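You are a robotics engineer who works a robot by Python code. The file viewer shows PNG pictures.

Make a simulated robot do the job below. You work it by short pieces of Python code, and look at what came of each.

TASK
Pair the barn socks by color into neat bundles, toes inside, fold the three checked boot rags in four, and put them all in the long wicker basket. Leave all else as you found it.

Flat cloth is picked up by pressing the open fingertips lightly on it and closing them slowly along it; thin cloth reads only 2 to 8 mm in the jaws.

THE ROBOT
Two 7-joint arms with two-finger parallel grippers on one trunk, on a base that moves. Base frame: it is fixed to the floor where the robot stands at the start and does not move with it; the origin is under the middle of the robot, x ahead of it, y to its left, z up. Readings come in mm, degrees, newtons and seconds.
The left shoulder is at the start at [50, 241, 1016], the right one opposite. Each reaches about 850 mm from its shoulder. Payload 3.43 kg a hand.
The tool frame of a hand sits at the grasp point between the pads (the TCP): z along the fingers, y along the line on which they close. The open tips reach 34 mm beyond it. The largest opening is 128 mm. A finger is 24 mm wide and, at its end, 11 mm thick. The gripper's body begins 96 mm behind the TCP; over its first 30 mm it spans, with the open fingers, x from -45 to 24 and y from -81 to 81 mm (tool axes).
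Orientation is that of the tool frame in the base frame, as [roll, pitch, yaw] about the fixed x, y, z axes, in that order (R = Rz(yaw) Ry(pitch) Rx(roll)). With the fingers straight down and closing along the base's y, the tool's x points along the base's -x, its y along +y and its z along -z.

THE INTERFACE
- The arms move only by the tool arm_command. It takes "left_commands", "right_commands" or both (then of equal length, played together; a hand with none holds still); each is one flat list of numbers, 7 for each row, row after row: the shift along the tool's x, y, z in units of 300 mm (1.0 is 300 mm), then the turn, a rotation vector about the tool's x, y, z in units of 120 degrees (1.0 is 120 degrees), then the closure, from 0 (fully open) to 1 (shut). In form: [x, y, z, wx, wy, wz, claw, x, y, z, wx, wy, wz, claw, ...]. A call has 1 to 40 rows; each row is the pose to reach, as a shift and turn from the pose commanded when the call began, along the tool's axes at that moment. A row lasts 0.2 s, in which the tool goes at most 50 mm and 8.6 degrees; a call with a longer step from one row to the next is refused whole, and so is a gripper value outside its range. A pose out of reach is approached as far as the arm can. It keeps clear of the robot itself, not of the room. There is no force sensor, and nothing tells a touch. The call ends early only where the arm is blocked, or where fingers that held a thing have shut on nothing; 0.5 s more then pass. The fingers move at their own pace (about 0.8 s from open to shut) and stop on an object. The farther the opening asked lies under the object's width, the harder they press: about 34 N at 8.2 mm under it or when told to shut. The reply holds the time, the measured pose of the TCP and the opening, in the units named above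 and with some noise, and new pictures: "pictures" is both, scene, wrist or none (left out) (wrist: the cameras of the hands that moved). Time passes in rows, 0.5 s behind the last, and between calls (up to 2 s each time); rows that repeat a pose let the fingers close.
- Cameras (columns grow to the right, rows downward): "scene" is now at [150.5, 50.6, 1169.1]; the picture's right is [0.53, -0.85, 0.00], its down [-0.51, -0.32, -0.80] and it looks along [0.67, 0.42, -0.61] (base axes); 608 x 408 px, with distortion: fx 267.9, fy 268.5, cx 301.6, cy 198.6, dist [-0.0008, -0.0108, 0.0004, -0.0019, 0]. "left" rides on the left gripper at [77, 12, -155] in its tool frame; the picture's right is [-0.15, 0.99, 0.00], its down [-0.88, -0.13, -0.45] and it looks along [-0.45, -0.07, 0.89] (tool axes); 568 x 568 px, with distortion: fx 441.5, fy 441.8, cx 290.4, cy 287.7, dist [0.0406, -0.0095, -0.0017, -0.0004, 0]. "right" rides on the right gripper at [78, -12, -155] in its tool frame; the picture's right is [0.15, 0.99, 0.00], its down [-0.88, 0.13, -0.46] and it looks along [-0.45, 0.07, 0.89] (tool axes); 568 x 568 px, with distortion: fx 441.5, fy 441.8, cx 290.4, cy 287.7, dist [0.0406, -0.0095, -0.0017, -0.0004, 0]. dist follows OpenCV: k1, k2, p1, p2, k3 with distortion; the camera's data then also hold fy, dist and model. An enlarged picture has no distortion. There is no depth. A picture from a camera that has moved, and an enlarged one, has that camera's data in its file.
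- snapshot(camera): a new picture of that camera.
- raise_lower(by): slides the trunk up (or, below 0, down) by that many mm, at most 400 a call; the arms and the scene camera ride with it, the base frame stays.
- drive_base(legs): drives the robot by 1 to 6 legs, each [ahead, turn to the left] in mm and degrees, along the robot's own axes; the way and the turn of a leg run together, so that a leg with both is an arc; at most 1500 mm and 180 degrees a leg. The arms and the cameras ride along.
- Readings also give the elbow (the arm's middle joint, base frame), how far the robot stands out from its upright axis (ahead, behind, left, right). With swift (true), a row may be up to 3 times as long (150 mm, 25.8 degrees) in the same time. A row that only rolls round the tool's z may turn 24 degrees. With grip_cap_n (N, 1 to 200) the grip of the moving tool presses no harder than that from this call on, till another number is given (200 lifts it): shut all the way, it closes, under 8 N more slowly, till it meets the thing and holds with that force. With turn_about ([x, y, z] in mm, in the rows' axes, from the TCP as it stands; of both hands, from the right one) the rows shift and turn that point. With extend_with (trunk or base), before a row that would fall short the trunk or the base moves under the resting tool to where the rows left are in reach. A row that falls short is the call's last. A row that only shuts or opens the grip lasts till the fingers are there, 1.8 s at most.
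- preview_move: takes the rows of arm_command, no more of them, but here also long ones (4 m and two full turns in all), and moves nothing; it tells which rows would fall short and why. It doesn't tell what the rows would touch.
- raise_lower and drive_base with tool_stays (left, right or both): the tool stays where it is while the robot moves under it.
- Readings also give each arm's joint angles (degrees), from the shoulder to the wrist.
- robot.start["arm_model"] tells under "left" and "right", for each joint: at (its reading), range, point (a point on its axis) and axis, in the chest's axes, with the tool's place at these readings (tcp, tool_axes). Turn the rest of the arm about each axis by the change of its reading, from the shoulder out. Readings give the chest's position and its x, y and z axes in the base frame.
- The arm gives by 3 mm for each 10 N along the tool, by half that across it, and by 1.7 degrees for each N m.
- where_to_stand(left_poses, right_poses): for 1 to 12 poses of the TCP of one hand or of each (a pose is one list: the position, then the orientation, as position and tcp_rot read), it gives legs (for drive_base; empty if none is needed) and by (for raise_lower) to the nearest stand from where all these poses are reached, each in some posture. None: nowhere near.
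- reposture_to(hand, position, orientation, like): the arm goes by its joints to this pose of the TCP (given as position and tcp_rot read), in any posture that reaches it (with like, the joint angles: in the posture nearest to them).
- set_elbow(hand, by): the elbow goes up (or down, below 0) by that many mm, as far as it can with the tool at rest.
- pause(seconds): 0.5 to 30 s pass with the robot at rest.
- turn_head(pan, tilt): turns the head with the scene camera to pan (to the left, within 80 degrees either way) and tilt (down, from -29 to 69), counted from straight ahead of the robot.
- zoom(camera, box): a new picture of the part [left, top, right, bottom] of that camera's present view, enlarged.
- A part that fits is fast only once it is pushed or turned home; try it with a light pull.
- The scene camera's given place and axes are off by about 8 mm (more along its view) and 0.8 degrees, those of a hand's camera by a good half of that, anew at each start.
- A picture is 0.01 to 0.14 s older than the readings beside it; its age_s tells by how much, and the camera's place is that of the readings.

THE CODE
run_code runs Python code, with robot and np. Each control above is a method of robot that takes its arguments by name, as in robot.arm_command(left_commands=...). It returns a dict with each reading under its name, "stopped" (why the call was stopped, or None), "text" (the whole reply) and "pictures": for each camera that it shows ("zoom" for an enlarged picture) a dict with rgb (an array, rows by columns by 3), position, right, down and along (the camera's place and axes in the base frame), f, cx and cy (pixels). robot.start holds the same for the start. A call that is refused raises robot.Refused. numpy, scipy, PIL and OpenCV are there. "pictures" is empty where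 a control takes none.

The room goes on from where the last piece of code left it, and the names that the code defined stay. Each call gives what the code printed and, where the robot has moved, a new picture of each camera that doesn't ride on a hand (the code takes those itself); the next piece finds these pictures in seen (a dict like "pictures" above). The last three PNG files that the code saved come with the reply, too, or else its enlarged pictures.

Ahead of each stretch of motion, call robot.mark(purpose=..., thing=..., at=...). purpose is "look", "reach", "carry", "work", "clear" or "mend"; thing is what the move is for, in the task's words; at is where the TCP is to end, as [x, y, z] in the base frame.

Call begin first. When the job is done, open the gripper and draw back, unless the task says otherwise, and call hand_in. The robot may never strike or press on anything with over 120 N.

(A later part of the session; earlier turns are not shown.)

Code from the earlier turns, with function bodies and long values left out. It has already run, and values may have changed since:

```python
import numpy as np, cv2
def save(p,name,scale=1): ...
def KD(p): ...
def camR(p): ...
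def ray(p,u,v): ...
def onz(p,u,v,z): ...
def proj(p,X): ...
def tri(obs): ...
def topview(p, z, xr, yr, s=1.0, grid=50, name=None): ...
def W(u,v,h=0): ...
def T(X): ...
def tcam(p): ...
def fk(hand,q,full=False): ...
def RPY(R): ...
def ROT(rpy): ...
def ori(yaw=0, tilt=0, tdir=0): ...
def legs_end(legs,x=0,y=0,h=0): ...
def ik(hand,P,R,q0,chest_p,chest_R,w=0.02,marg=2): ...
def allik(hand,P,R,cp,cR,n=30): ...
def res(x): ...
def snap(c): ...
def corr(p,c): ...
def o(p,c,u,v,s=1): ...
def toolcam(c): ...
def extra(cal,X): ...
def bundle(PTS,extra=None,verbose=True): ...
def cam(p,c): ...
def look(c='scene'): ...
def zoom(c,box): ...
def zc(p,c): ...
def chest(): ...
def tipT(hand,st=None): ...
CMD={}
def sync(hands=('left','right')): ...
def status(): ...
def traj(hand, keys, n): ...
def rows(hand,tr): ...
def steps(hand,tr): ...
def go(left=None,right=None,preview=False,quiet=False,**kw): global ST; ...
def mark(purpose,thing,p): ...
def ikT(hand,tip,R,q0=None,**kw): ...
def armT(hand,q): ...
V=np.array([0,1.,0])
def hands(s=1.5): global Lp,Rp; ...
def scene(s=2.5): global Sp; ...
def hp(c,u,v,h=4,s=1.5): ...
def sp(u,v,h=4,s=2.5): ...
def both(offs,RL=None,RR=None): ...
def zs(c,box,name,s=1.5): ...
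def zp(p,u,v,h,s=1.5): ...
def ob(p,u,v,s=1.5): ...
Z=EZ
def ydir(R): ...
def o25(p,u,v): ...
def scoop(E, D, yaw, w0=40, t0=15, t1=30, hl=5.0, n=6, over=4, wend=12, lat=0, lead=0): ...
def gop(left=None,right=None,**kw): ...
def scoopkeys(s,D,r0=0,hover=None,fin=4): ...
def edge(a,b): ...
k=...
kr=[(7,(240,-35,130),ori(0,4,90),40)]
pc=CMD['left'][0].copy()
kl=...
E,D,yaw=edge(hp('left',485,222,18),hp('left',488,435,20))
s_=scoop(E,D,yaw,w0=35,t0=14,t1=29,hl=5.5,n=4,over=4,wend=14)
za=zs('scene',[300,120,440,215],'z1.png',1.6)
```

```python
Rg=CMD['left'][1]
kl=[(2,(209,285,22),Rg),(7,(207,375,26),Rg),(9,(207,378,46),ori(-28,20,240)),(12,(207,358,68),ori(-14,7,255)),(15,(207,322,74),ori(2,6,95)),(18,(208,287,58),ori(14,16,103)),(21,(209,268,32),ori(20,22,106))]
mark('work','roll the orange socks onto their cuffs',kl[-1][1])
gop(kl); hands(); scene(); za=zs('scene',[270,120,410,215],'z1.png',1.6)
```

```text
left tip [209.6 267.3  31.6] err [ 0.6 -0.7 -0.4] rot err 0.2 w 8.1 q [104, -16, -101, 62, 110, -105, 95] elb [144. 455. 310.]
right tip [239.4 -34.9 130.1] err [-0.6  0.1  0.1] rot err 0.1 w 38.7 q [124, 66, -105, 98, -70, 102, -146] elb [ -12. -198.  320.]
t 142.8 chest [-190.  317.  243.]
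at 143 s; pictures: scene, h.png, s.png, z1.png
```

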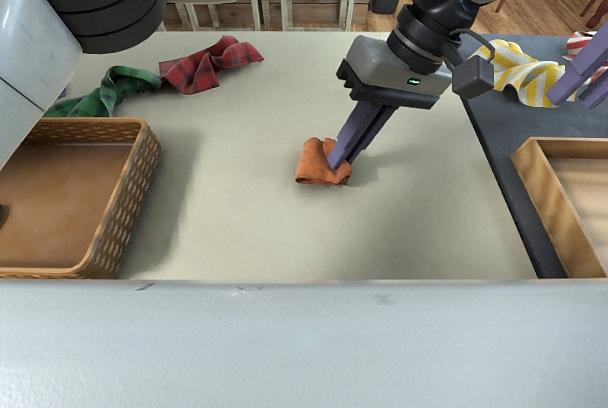

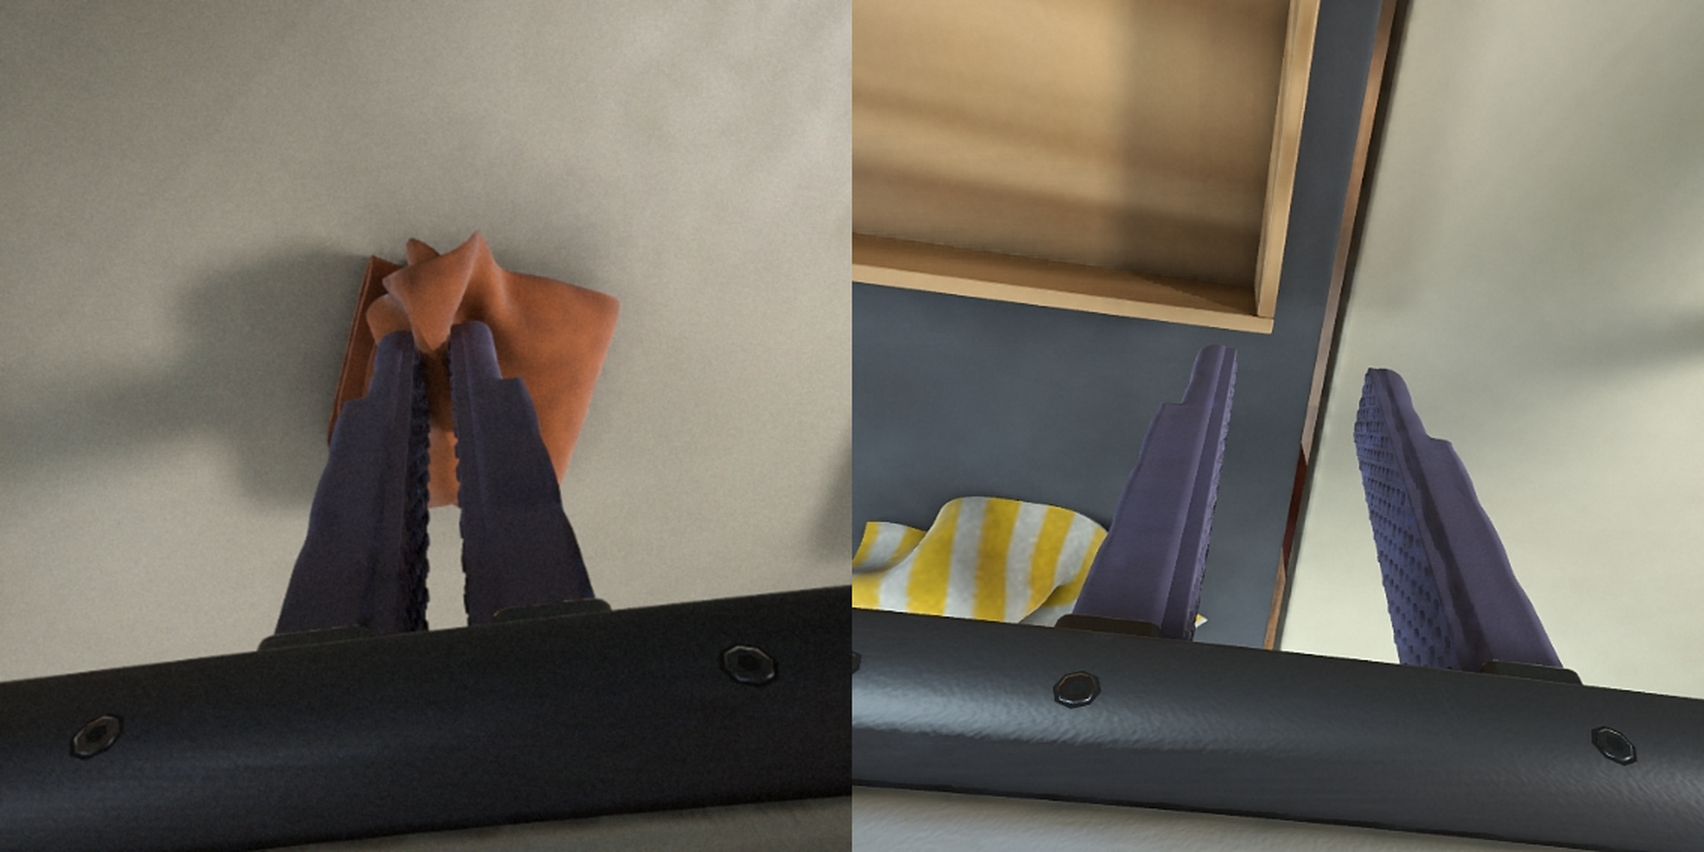

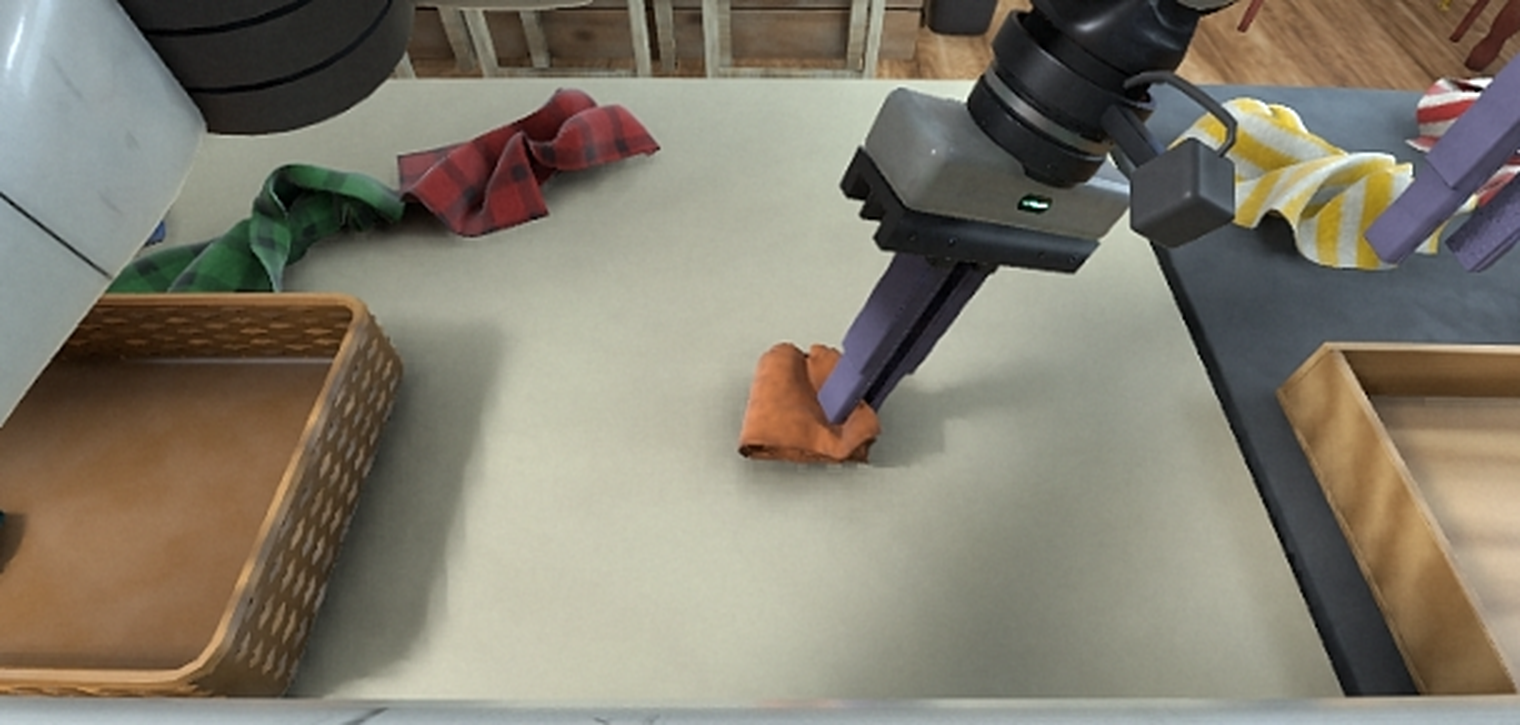

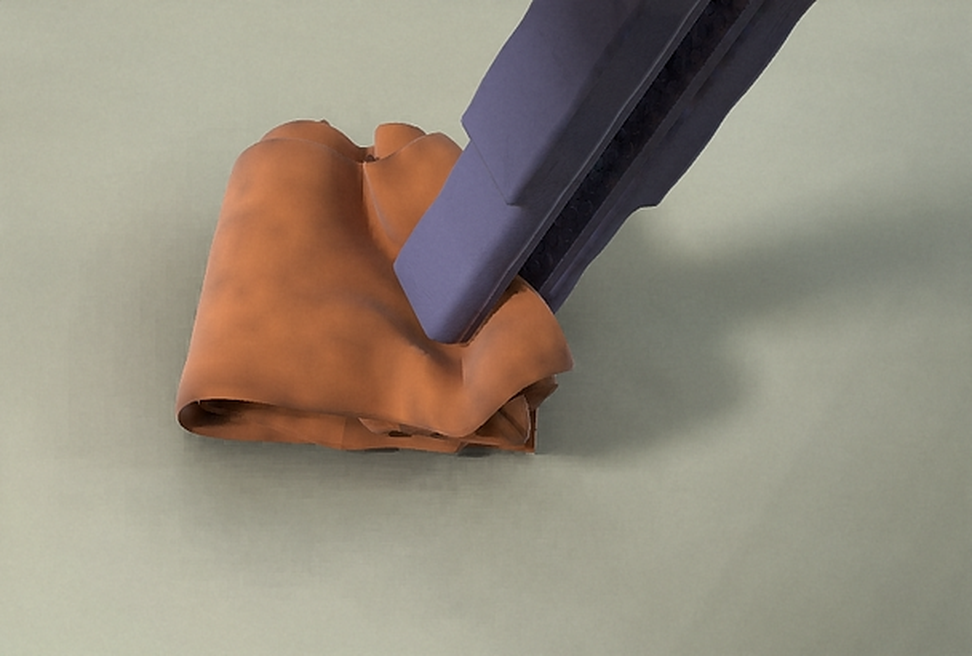

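```python
kl=[(2,(209,267,29),None,24),(4,(214,246,33),ori(18,14,106),30),(6,(214,248,72),ori(10,7,106),50),(17,(216,293,76),ori(-80,0),104)]
mark('reach','orange sock bundle',kl[-1][1])
gop(kl); hands(); scene(); topview(Lp,25,(130,310),(200,380),4,name='t.png',grid=20)
```

```text
left tip [216.4 291.4  75.3] err [ 0.4 -1.6 -0.7] rot err 0.2 w 104.0 q [101, 8, -84, 91, 101, -97, 3] elb [162. 584. 305.]
right tip [239.4 -35.  129.9] err [-0.6 -0.  -0.1] rot err 0.2 w 38.7 q [124, 66, -105, 98, -70, 102, -146] elb [ -13. -198.  321.]
t 146.6 chest [-190.  316.  243.]
at 147 s; pictures: scene, h.png, s.png, t.png
```

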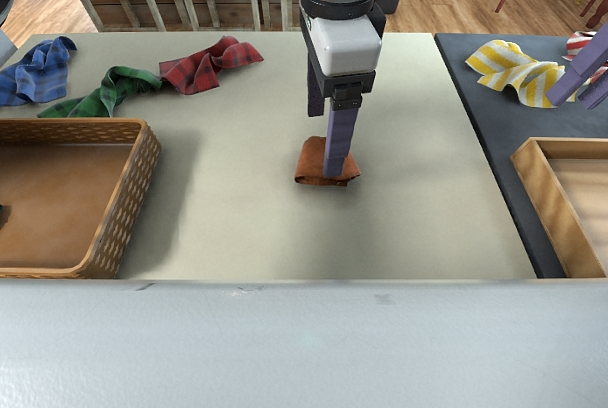

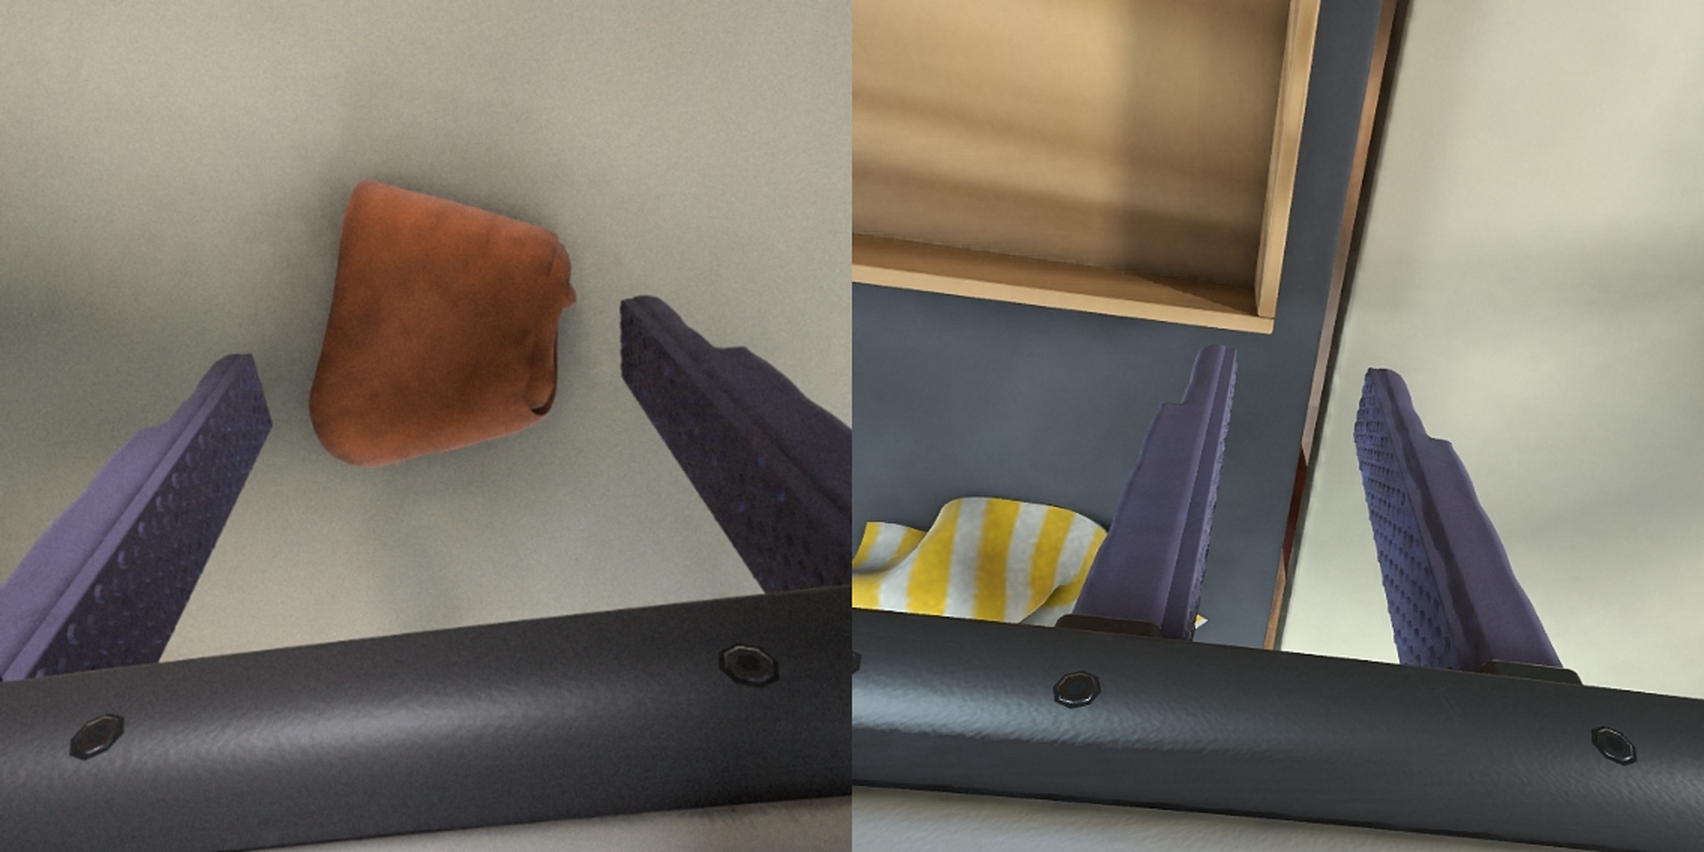

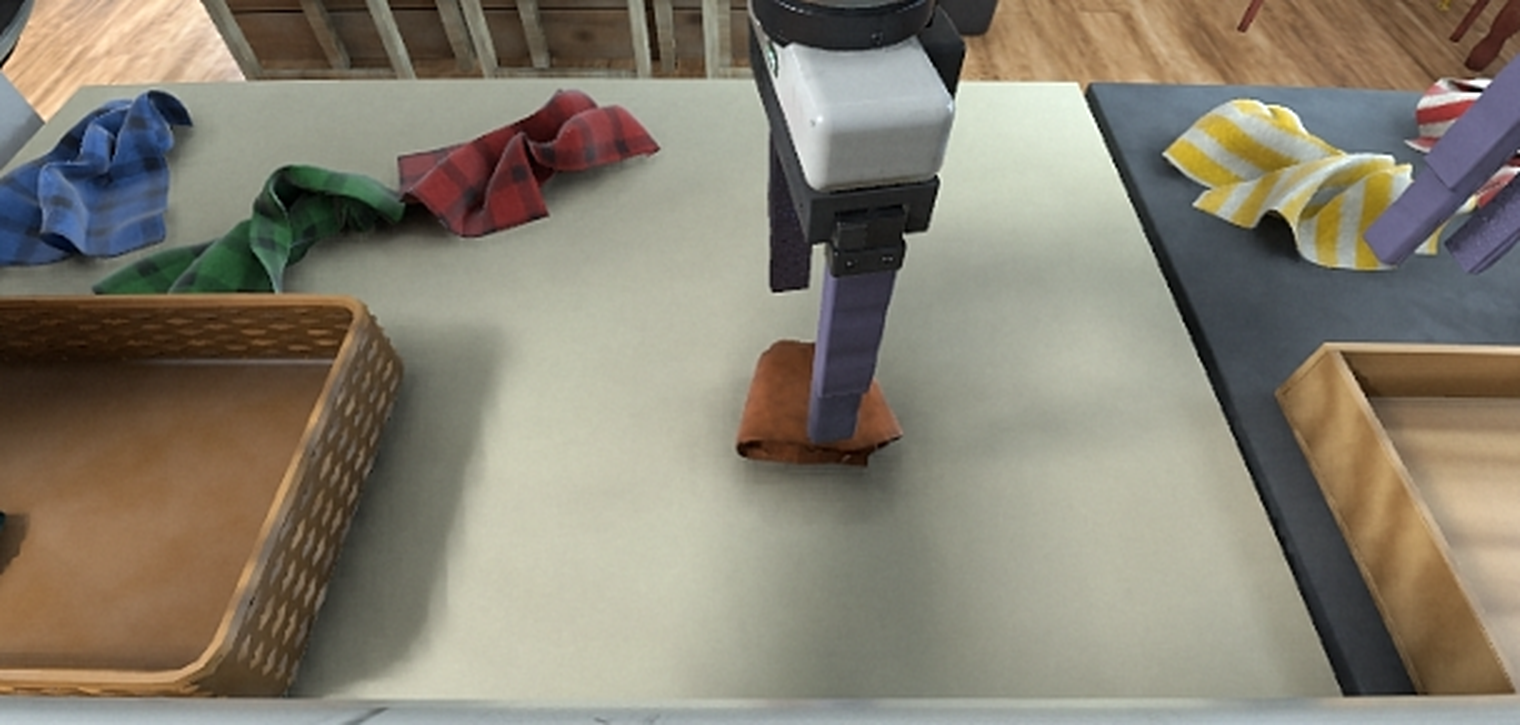

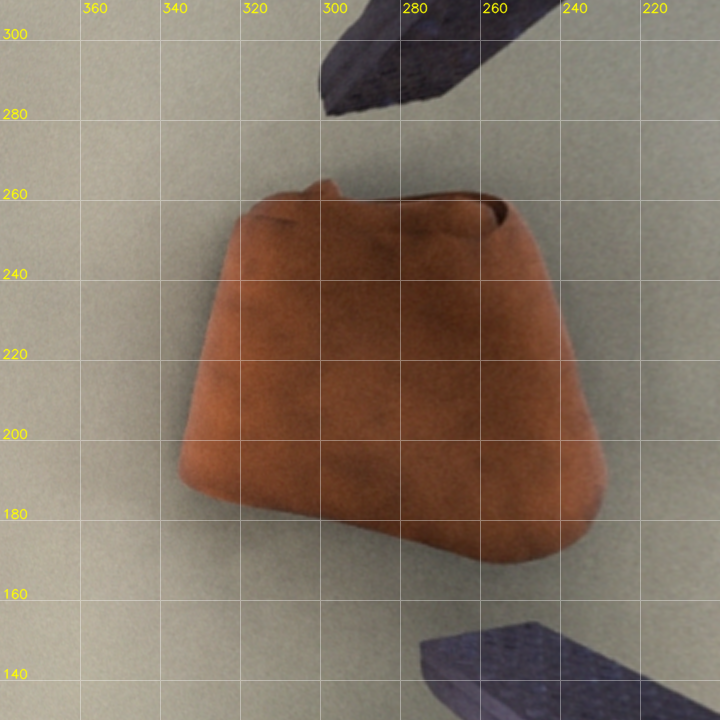

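```python
c=np.array([218,285,0.]); Rb=ori(-92,0)
mark('reach','orange sock bundle',c+Z*8)
gop([(3,c+Z*30,Rb,104),(5,c+Z*8,None,100),(9,c+Z*8.5,None,36),(10,None,None,36)],grip_cap_n=12,quiet=True)
k=[(4,c+V*14+Z*70,None,36),(9,(190,440,125),None,36),(13,(140,600,120),ori(-90,0),36)]
mark('carry','orange sock bundle into the long wicker basket',k[-1][1])
gop(k); hands(); scene()
```

```text
Traceback (most recent call last):
  File "code71", line 7, in <module>
    gop(k); hands(); scene()
    ~~~^^^
  File "code59", line 6, in gop
    if any(a>49.5 or b>8.5 for a,b in sp_.values()) and not kw.get('swift'): raise RuntimeError('steps too long %s'%sp_)
                                                                             ^^^^^^^^^^^^^^^^^^^^^^^^^^^^^^^^^^^^^^^^^^^
RuntimeError: steps too long {'left': (np.float64(51.44008846289679), np.float64(0.5000000000000139))}
at 153 s; pictures: scene
```

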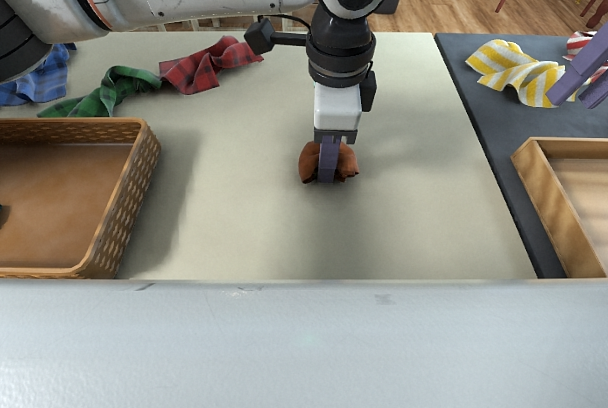

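```python
status()
k=[(4,c+V*14+Z*70,None,36),(9,(190,440,122),None,36),(14,(140,610,118),ori(-90,0),36),(17,(106,680,70),None,36),(21,(98,692,17),None,36)]
mark('carry','orange sock bundle into the long wicker basket',k[-1][1])
gop(k); hands(); scene()
```

```text
left tip [218.3 283.8   8.2] err [ 0.3 -1.2 -0.3] rot err 0.2 w 35.5 q [95, 7, -89, 92, 95, -91, -8] elb [167. 580. 271.]
right tip [239.5 -35.  130. ] err [-0.5  0.  -0. ] rot err 0.2 w 38.7 q [124, 66, -105, 98, -70, 102, -146] elb [ -13. -198.  320.]
t 153.1 chest [-190.  316.  243.]
left tip [ 96.8 690.5  17.8] err [-1.2 -1.5  0.8] rot err 0.4 w 35.2 q [93, 93, -83, 134, 97, -98, -49] elb [-142.  868.  246.]
right tip [239.5 -35.  130. ] err [-0.5  0.  -0. ] rot err 0.2 w 38.7 q [124, 66, -105, 98, -70, 102, -146] elb [ -13. -198.  321.]
t 158.0 chest [-190.  316.  243.]
at 159 s; pictures: scene, h.png, s.png
```

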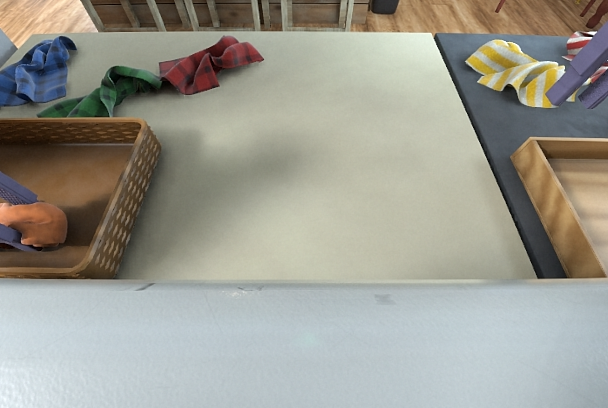

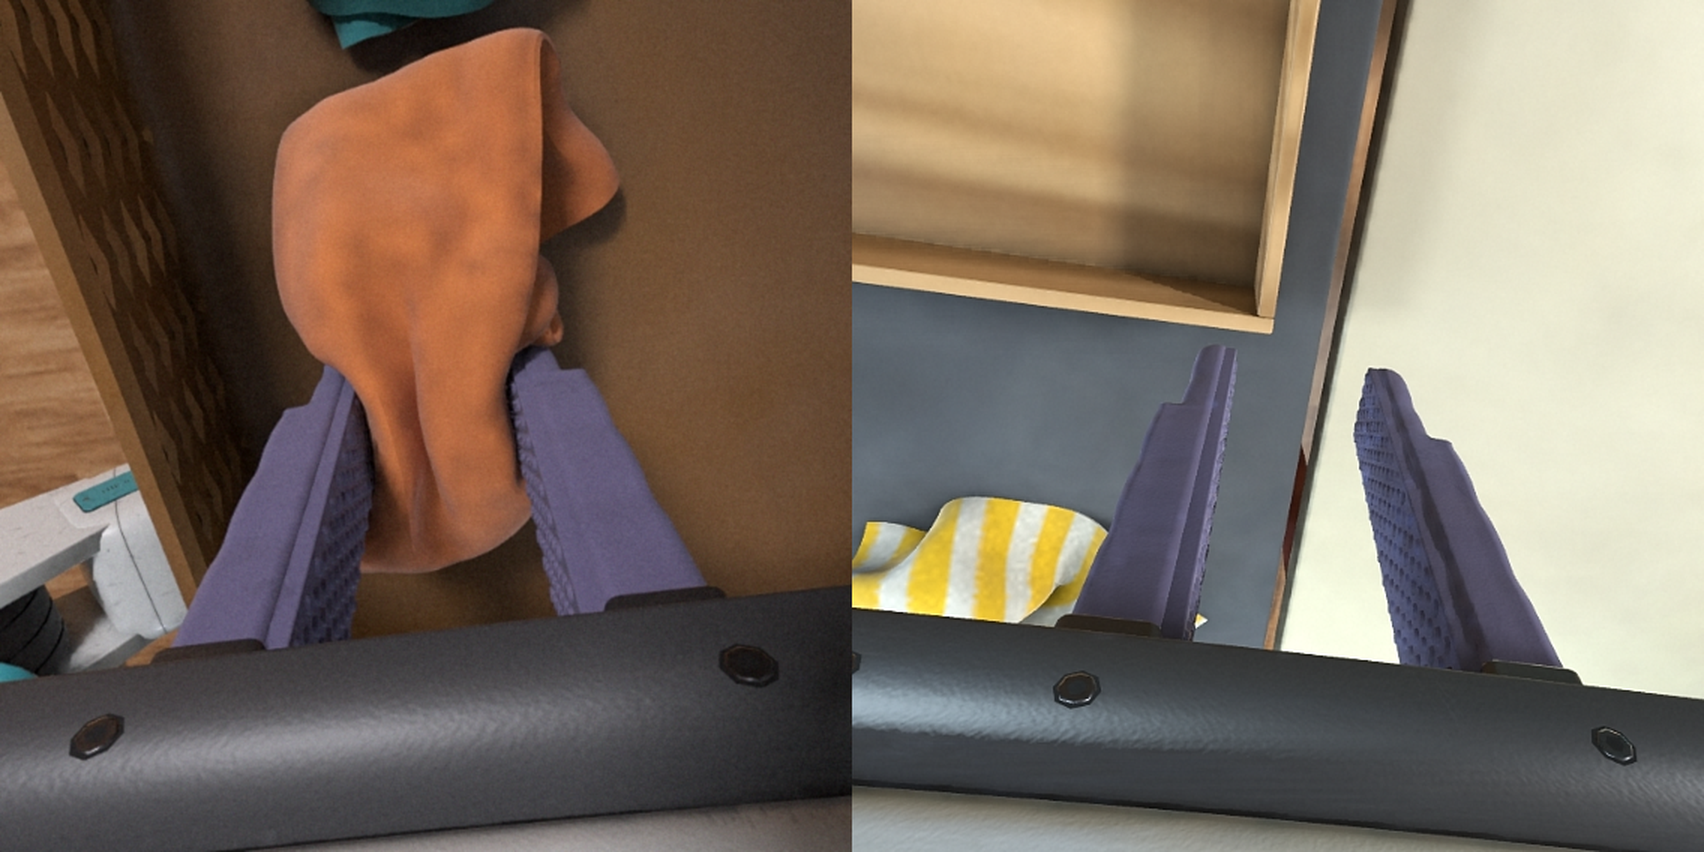

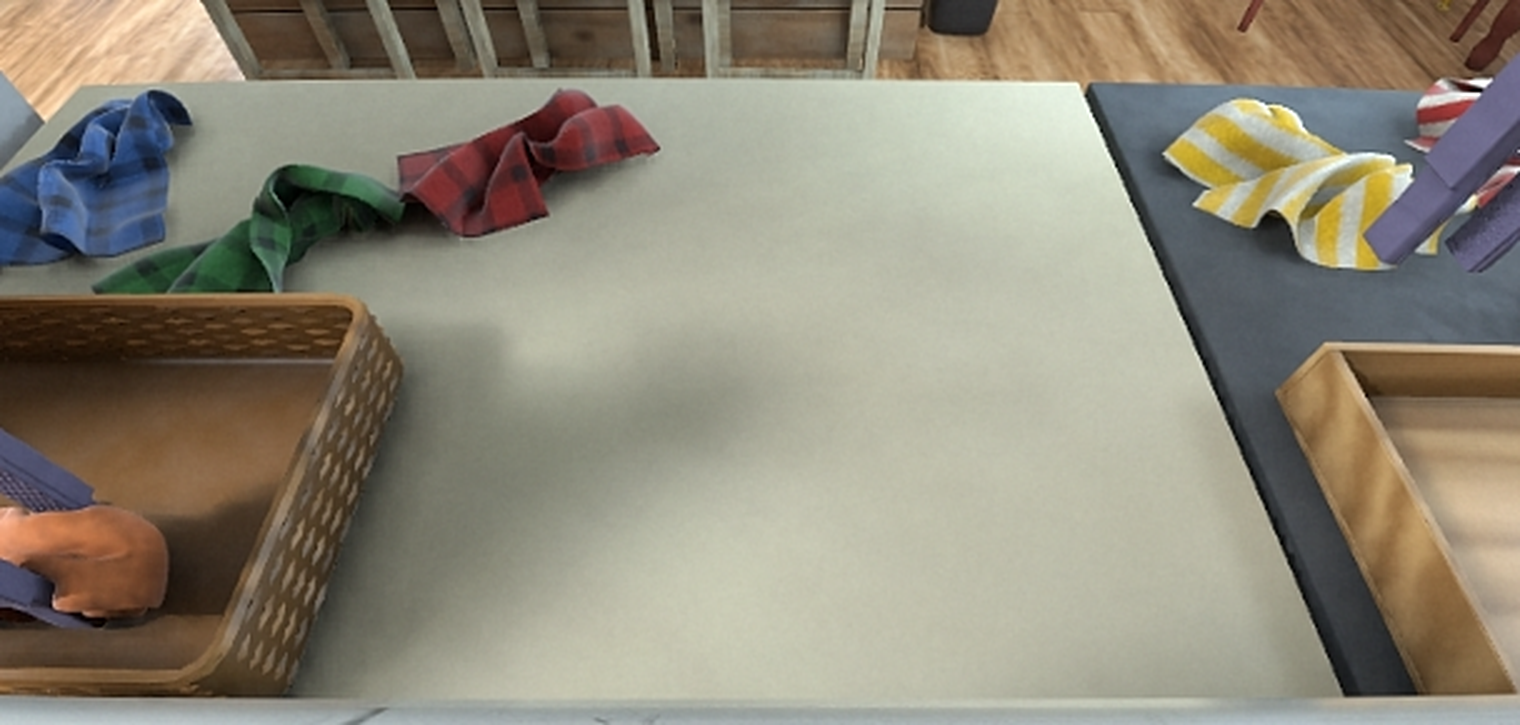

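```python
print(hp('left',520,30,45),hp('left',620,175,15),hp('left',345,48,15))
mark('mend','orange sock bundle',(112,625,112))
gop([(4,(102,685,85),None,36),(8,(112,625,112),ori(-90,0),36)]); hands(); scene()
```

```text
[123.6 768.1  45. ] [150.1 734.8  15. ] [ 86.3 771.9  15. ]
left tip [110.9 622.9 112.6] err [-1.1 -2.1  0.6] rot err 0.5 w 35.2 q [106, 75, -76, 130, 113, -110, -31] elb [-49. 853. 275.]
right tip [239.5 -35.1 129.9] err [-0.5 -0.1 -0.1] rot err 0.2 w 38.7 q [124, 66, -105, 98, -70, 102, -146] elb [ -13. -198.  320.]
t 160.5 chest [-190.  316.  242.]
at 162 s; pictures: scene, h.png, s.png
```

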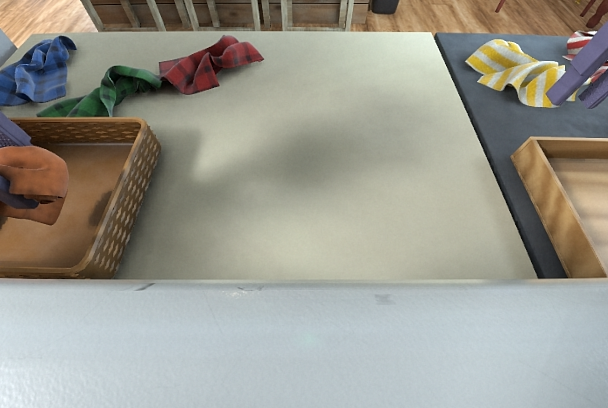

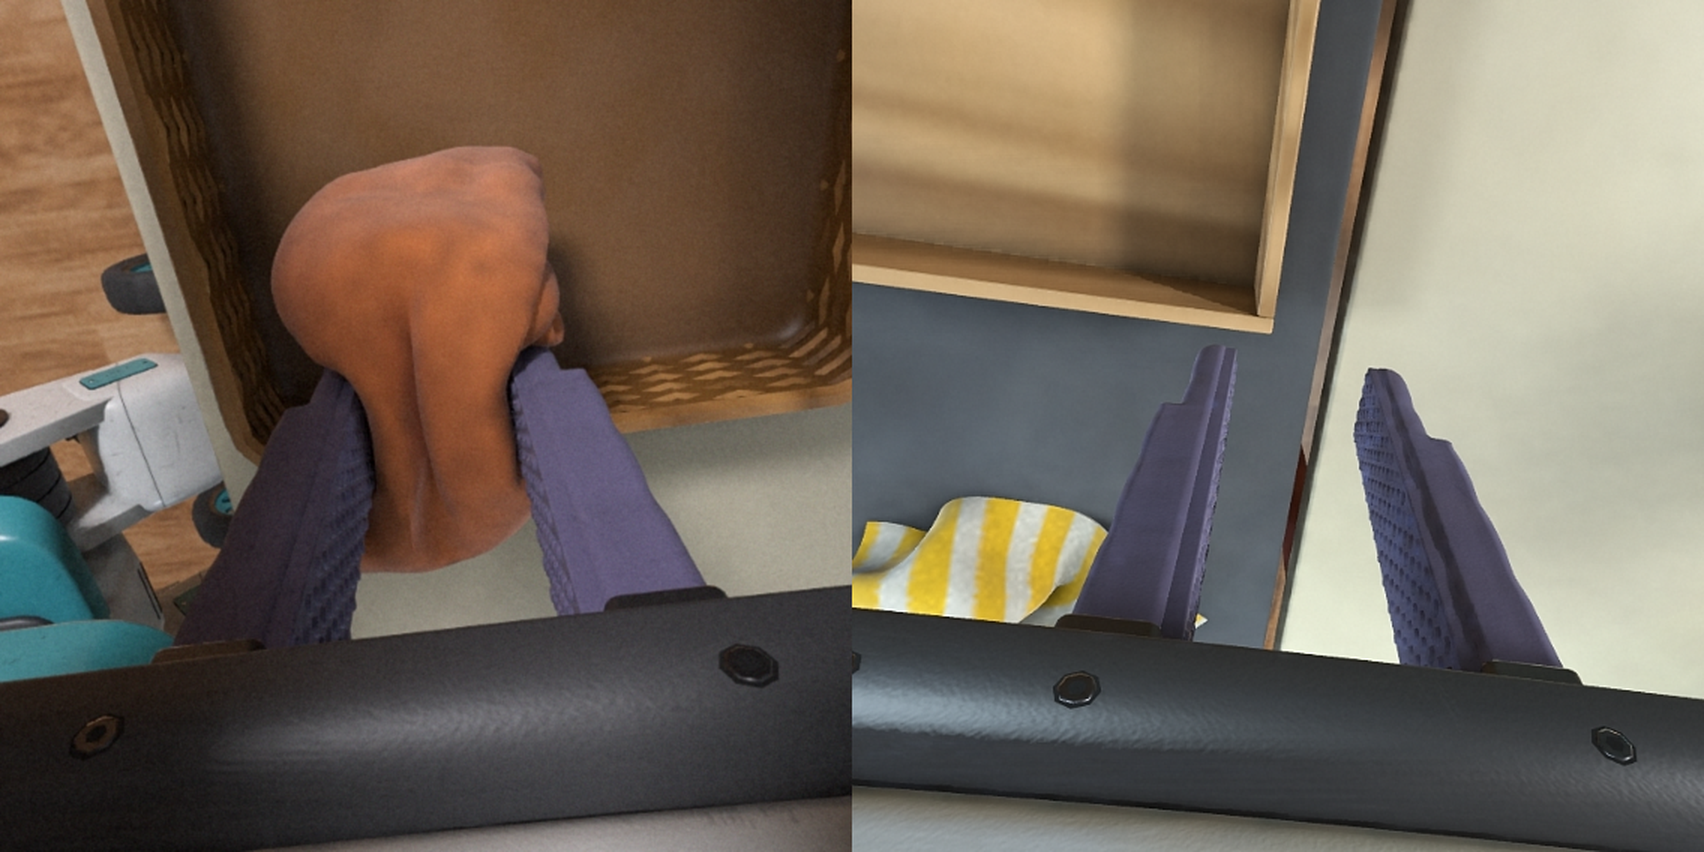

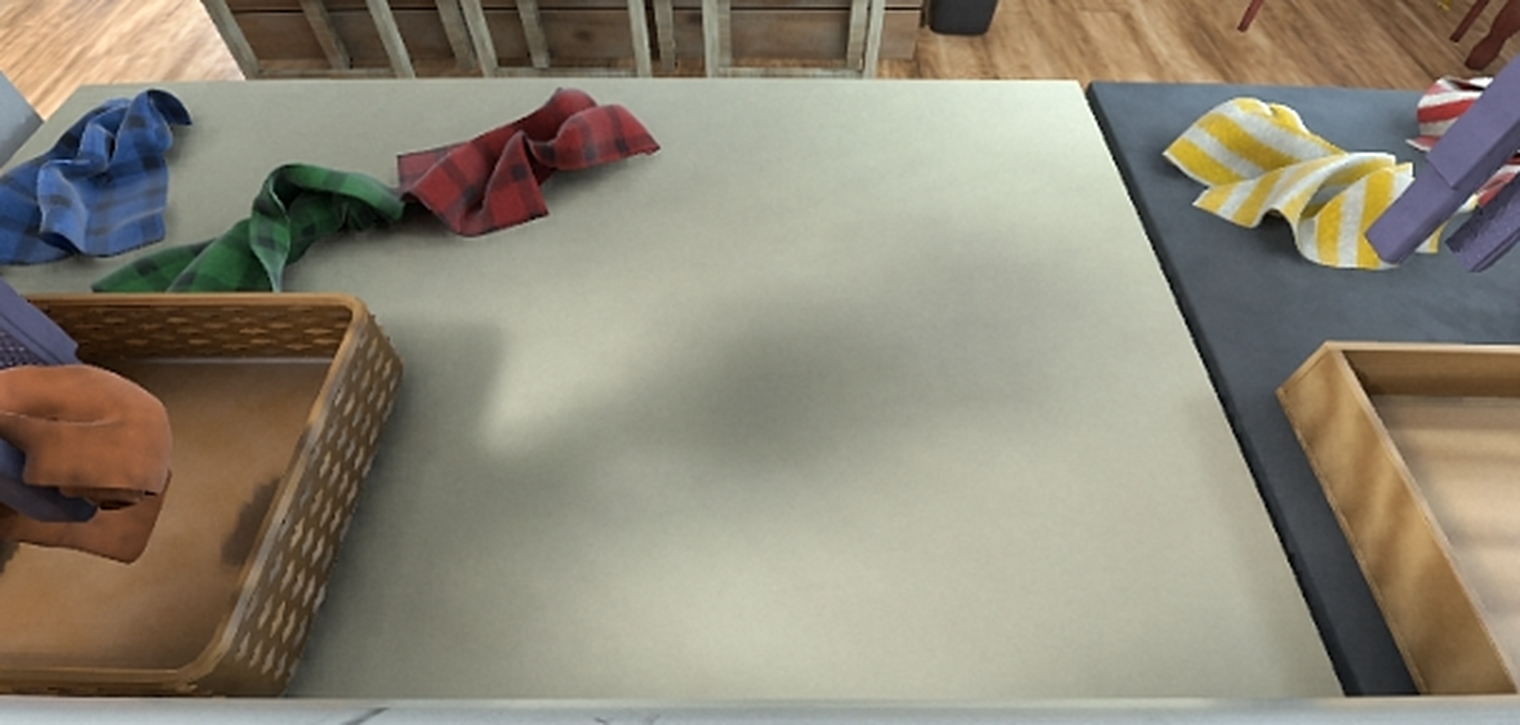

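```python
za=zs('scene',[0,130,110,240],'z1.png',1.6)
print([zp(Sp,131,562,h,2.5) for h in (30,45,60,75)],[zp(Sp,171,472,h,2.5) for h in (30,45,60,75)])
```

```text
[array([102. , 666.5,  30. ]), array([ 95.1, 651. ,  45. ]), array([ 88.1, 635.4,  60. ]), array([ 81.2, 619.8,  75. ])] [array([161.1, 670.5,  30. ]), array([151.5, 654.8,  45. ]), array([142., 639.,  60.]), array([132.4, 623.3,  75. ])]
at 163 s; pictures: z1.png
```

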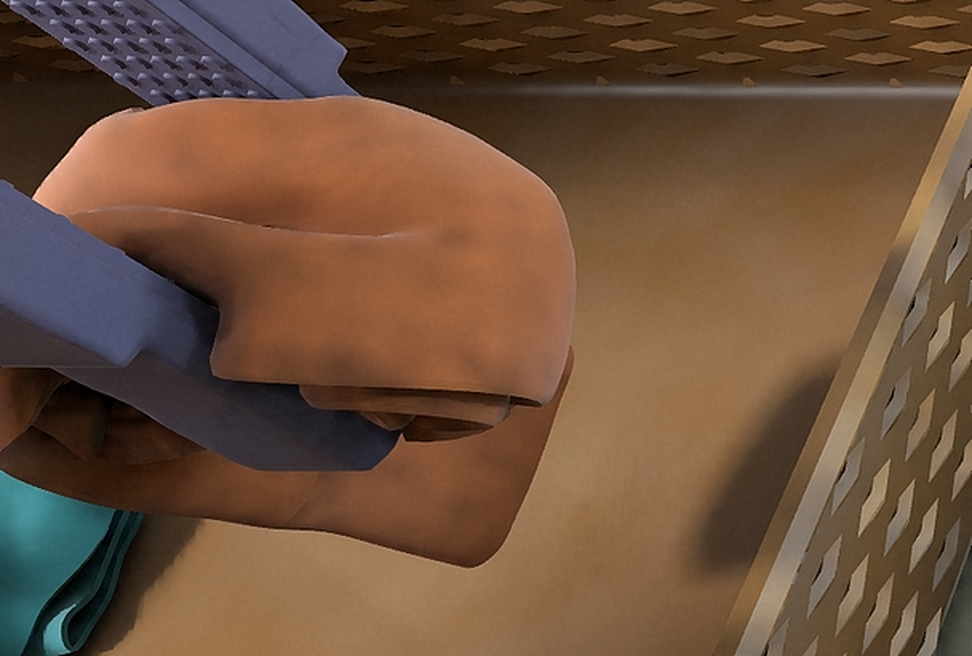

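```python
k=[(3,(118,632,86),None,36),(6,(122,662,62),None,36),(9,(122,692,38),None,36),(12,(116,708,19),None,36),(15,(98,704,17),None,36)]
mark('mend','orange sock bundle',k[-1][1])
gop(k); hands(); za=zs('scene',[0,170,110,280],'z1.png',1.4)
```

```text
left tip [ 96.5 702.7  17.4] err [-1.5 -1.3  0.4] rot err 0.5 w 35.2 q [93, 95, -82, 133, 96, -98, -52] elb [-152.  869.  245.]
right tip [239.5 -35.  130. ] err [-0.5  0.  -0. ] rot err 0.2 w 38.7 q [124, 66, -105, 98, -70, 102, -146] elb [ -13. -198.  320.]
t 166.2 chest [-190.  316.  242.]
at 166 s; pictures: scene, h.png, z1.png
```

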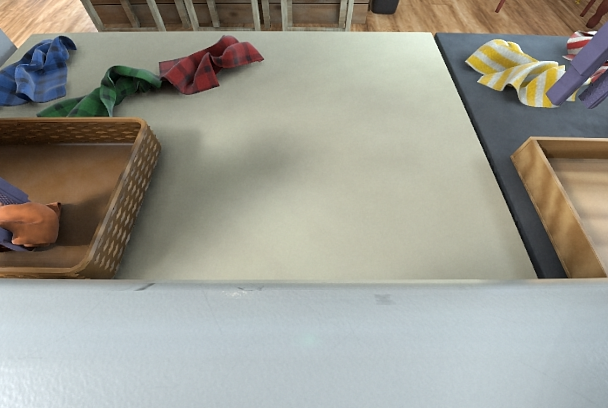

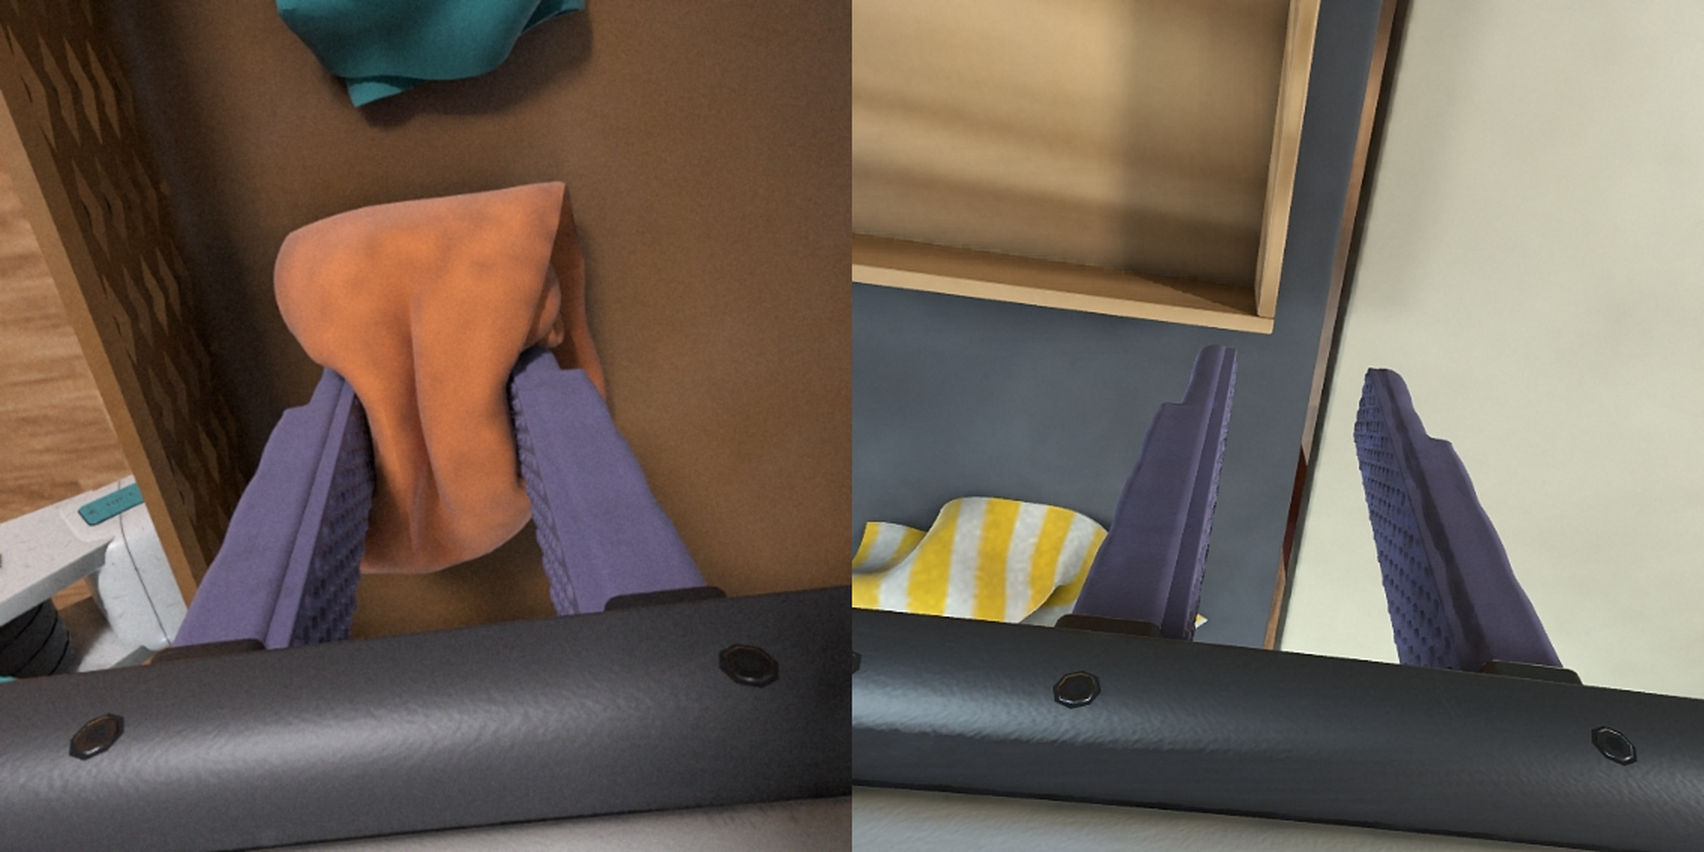

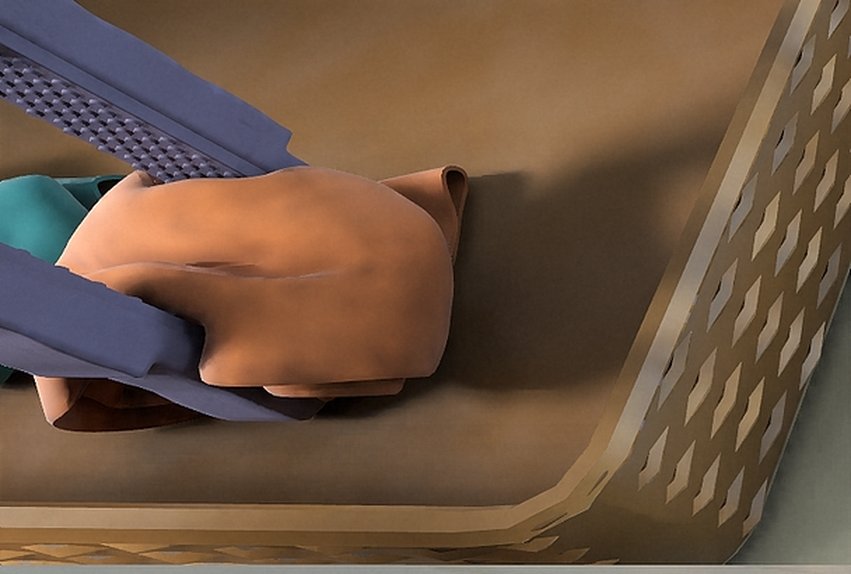

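```python
kl=[(1,(98,704,21),None,40),(3,(98,704,22),None,84),(8,(120,700,125),ori(-88,6,-10),88)]
mark('clear','orange sock bundle',kl[-1][1])
gop(kl,grip_cap_n=200); hands(); za=zs('scene',[150,20,275,105],'z1.png',2); zb=zs('left',[130,0,430,320],'z2.png',1.3)
```

```text
left tip [118.2 698.1 125.6] err [-1.8 -1.9  0.6] rot err 0.4 w 88.1 q [102, 89, -68, 126, 108, -111, -47] elb [-119.  868.  255.]
right tip [239.5 -34.9 129.9] err [-0.5  0.1 -0.1] rot err 0.2 w 38.7 q [124, 66, -105, 98, -70, 102, -146] elb [ -13. -198.  320.]
t 173.5 chest [-190.  316.  242.]
at 173 s; pictures: scene, h.png, z1.png, z2.png
```

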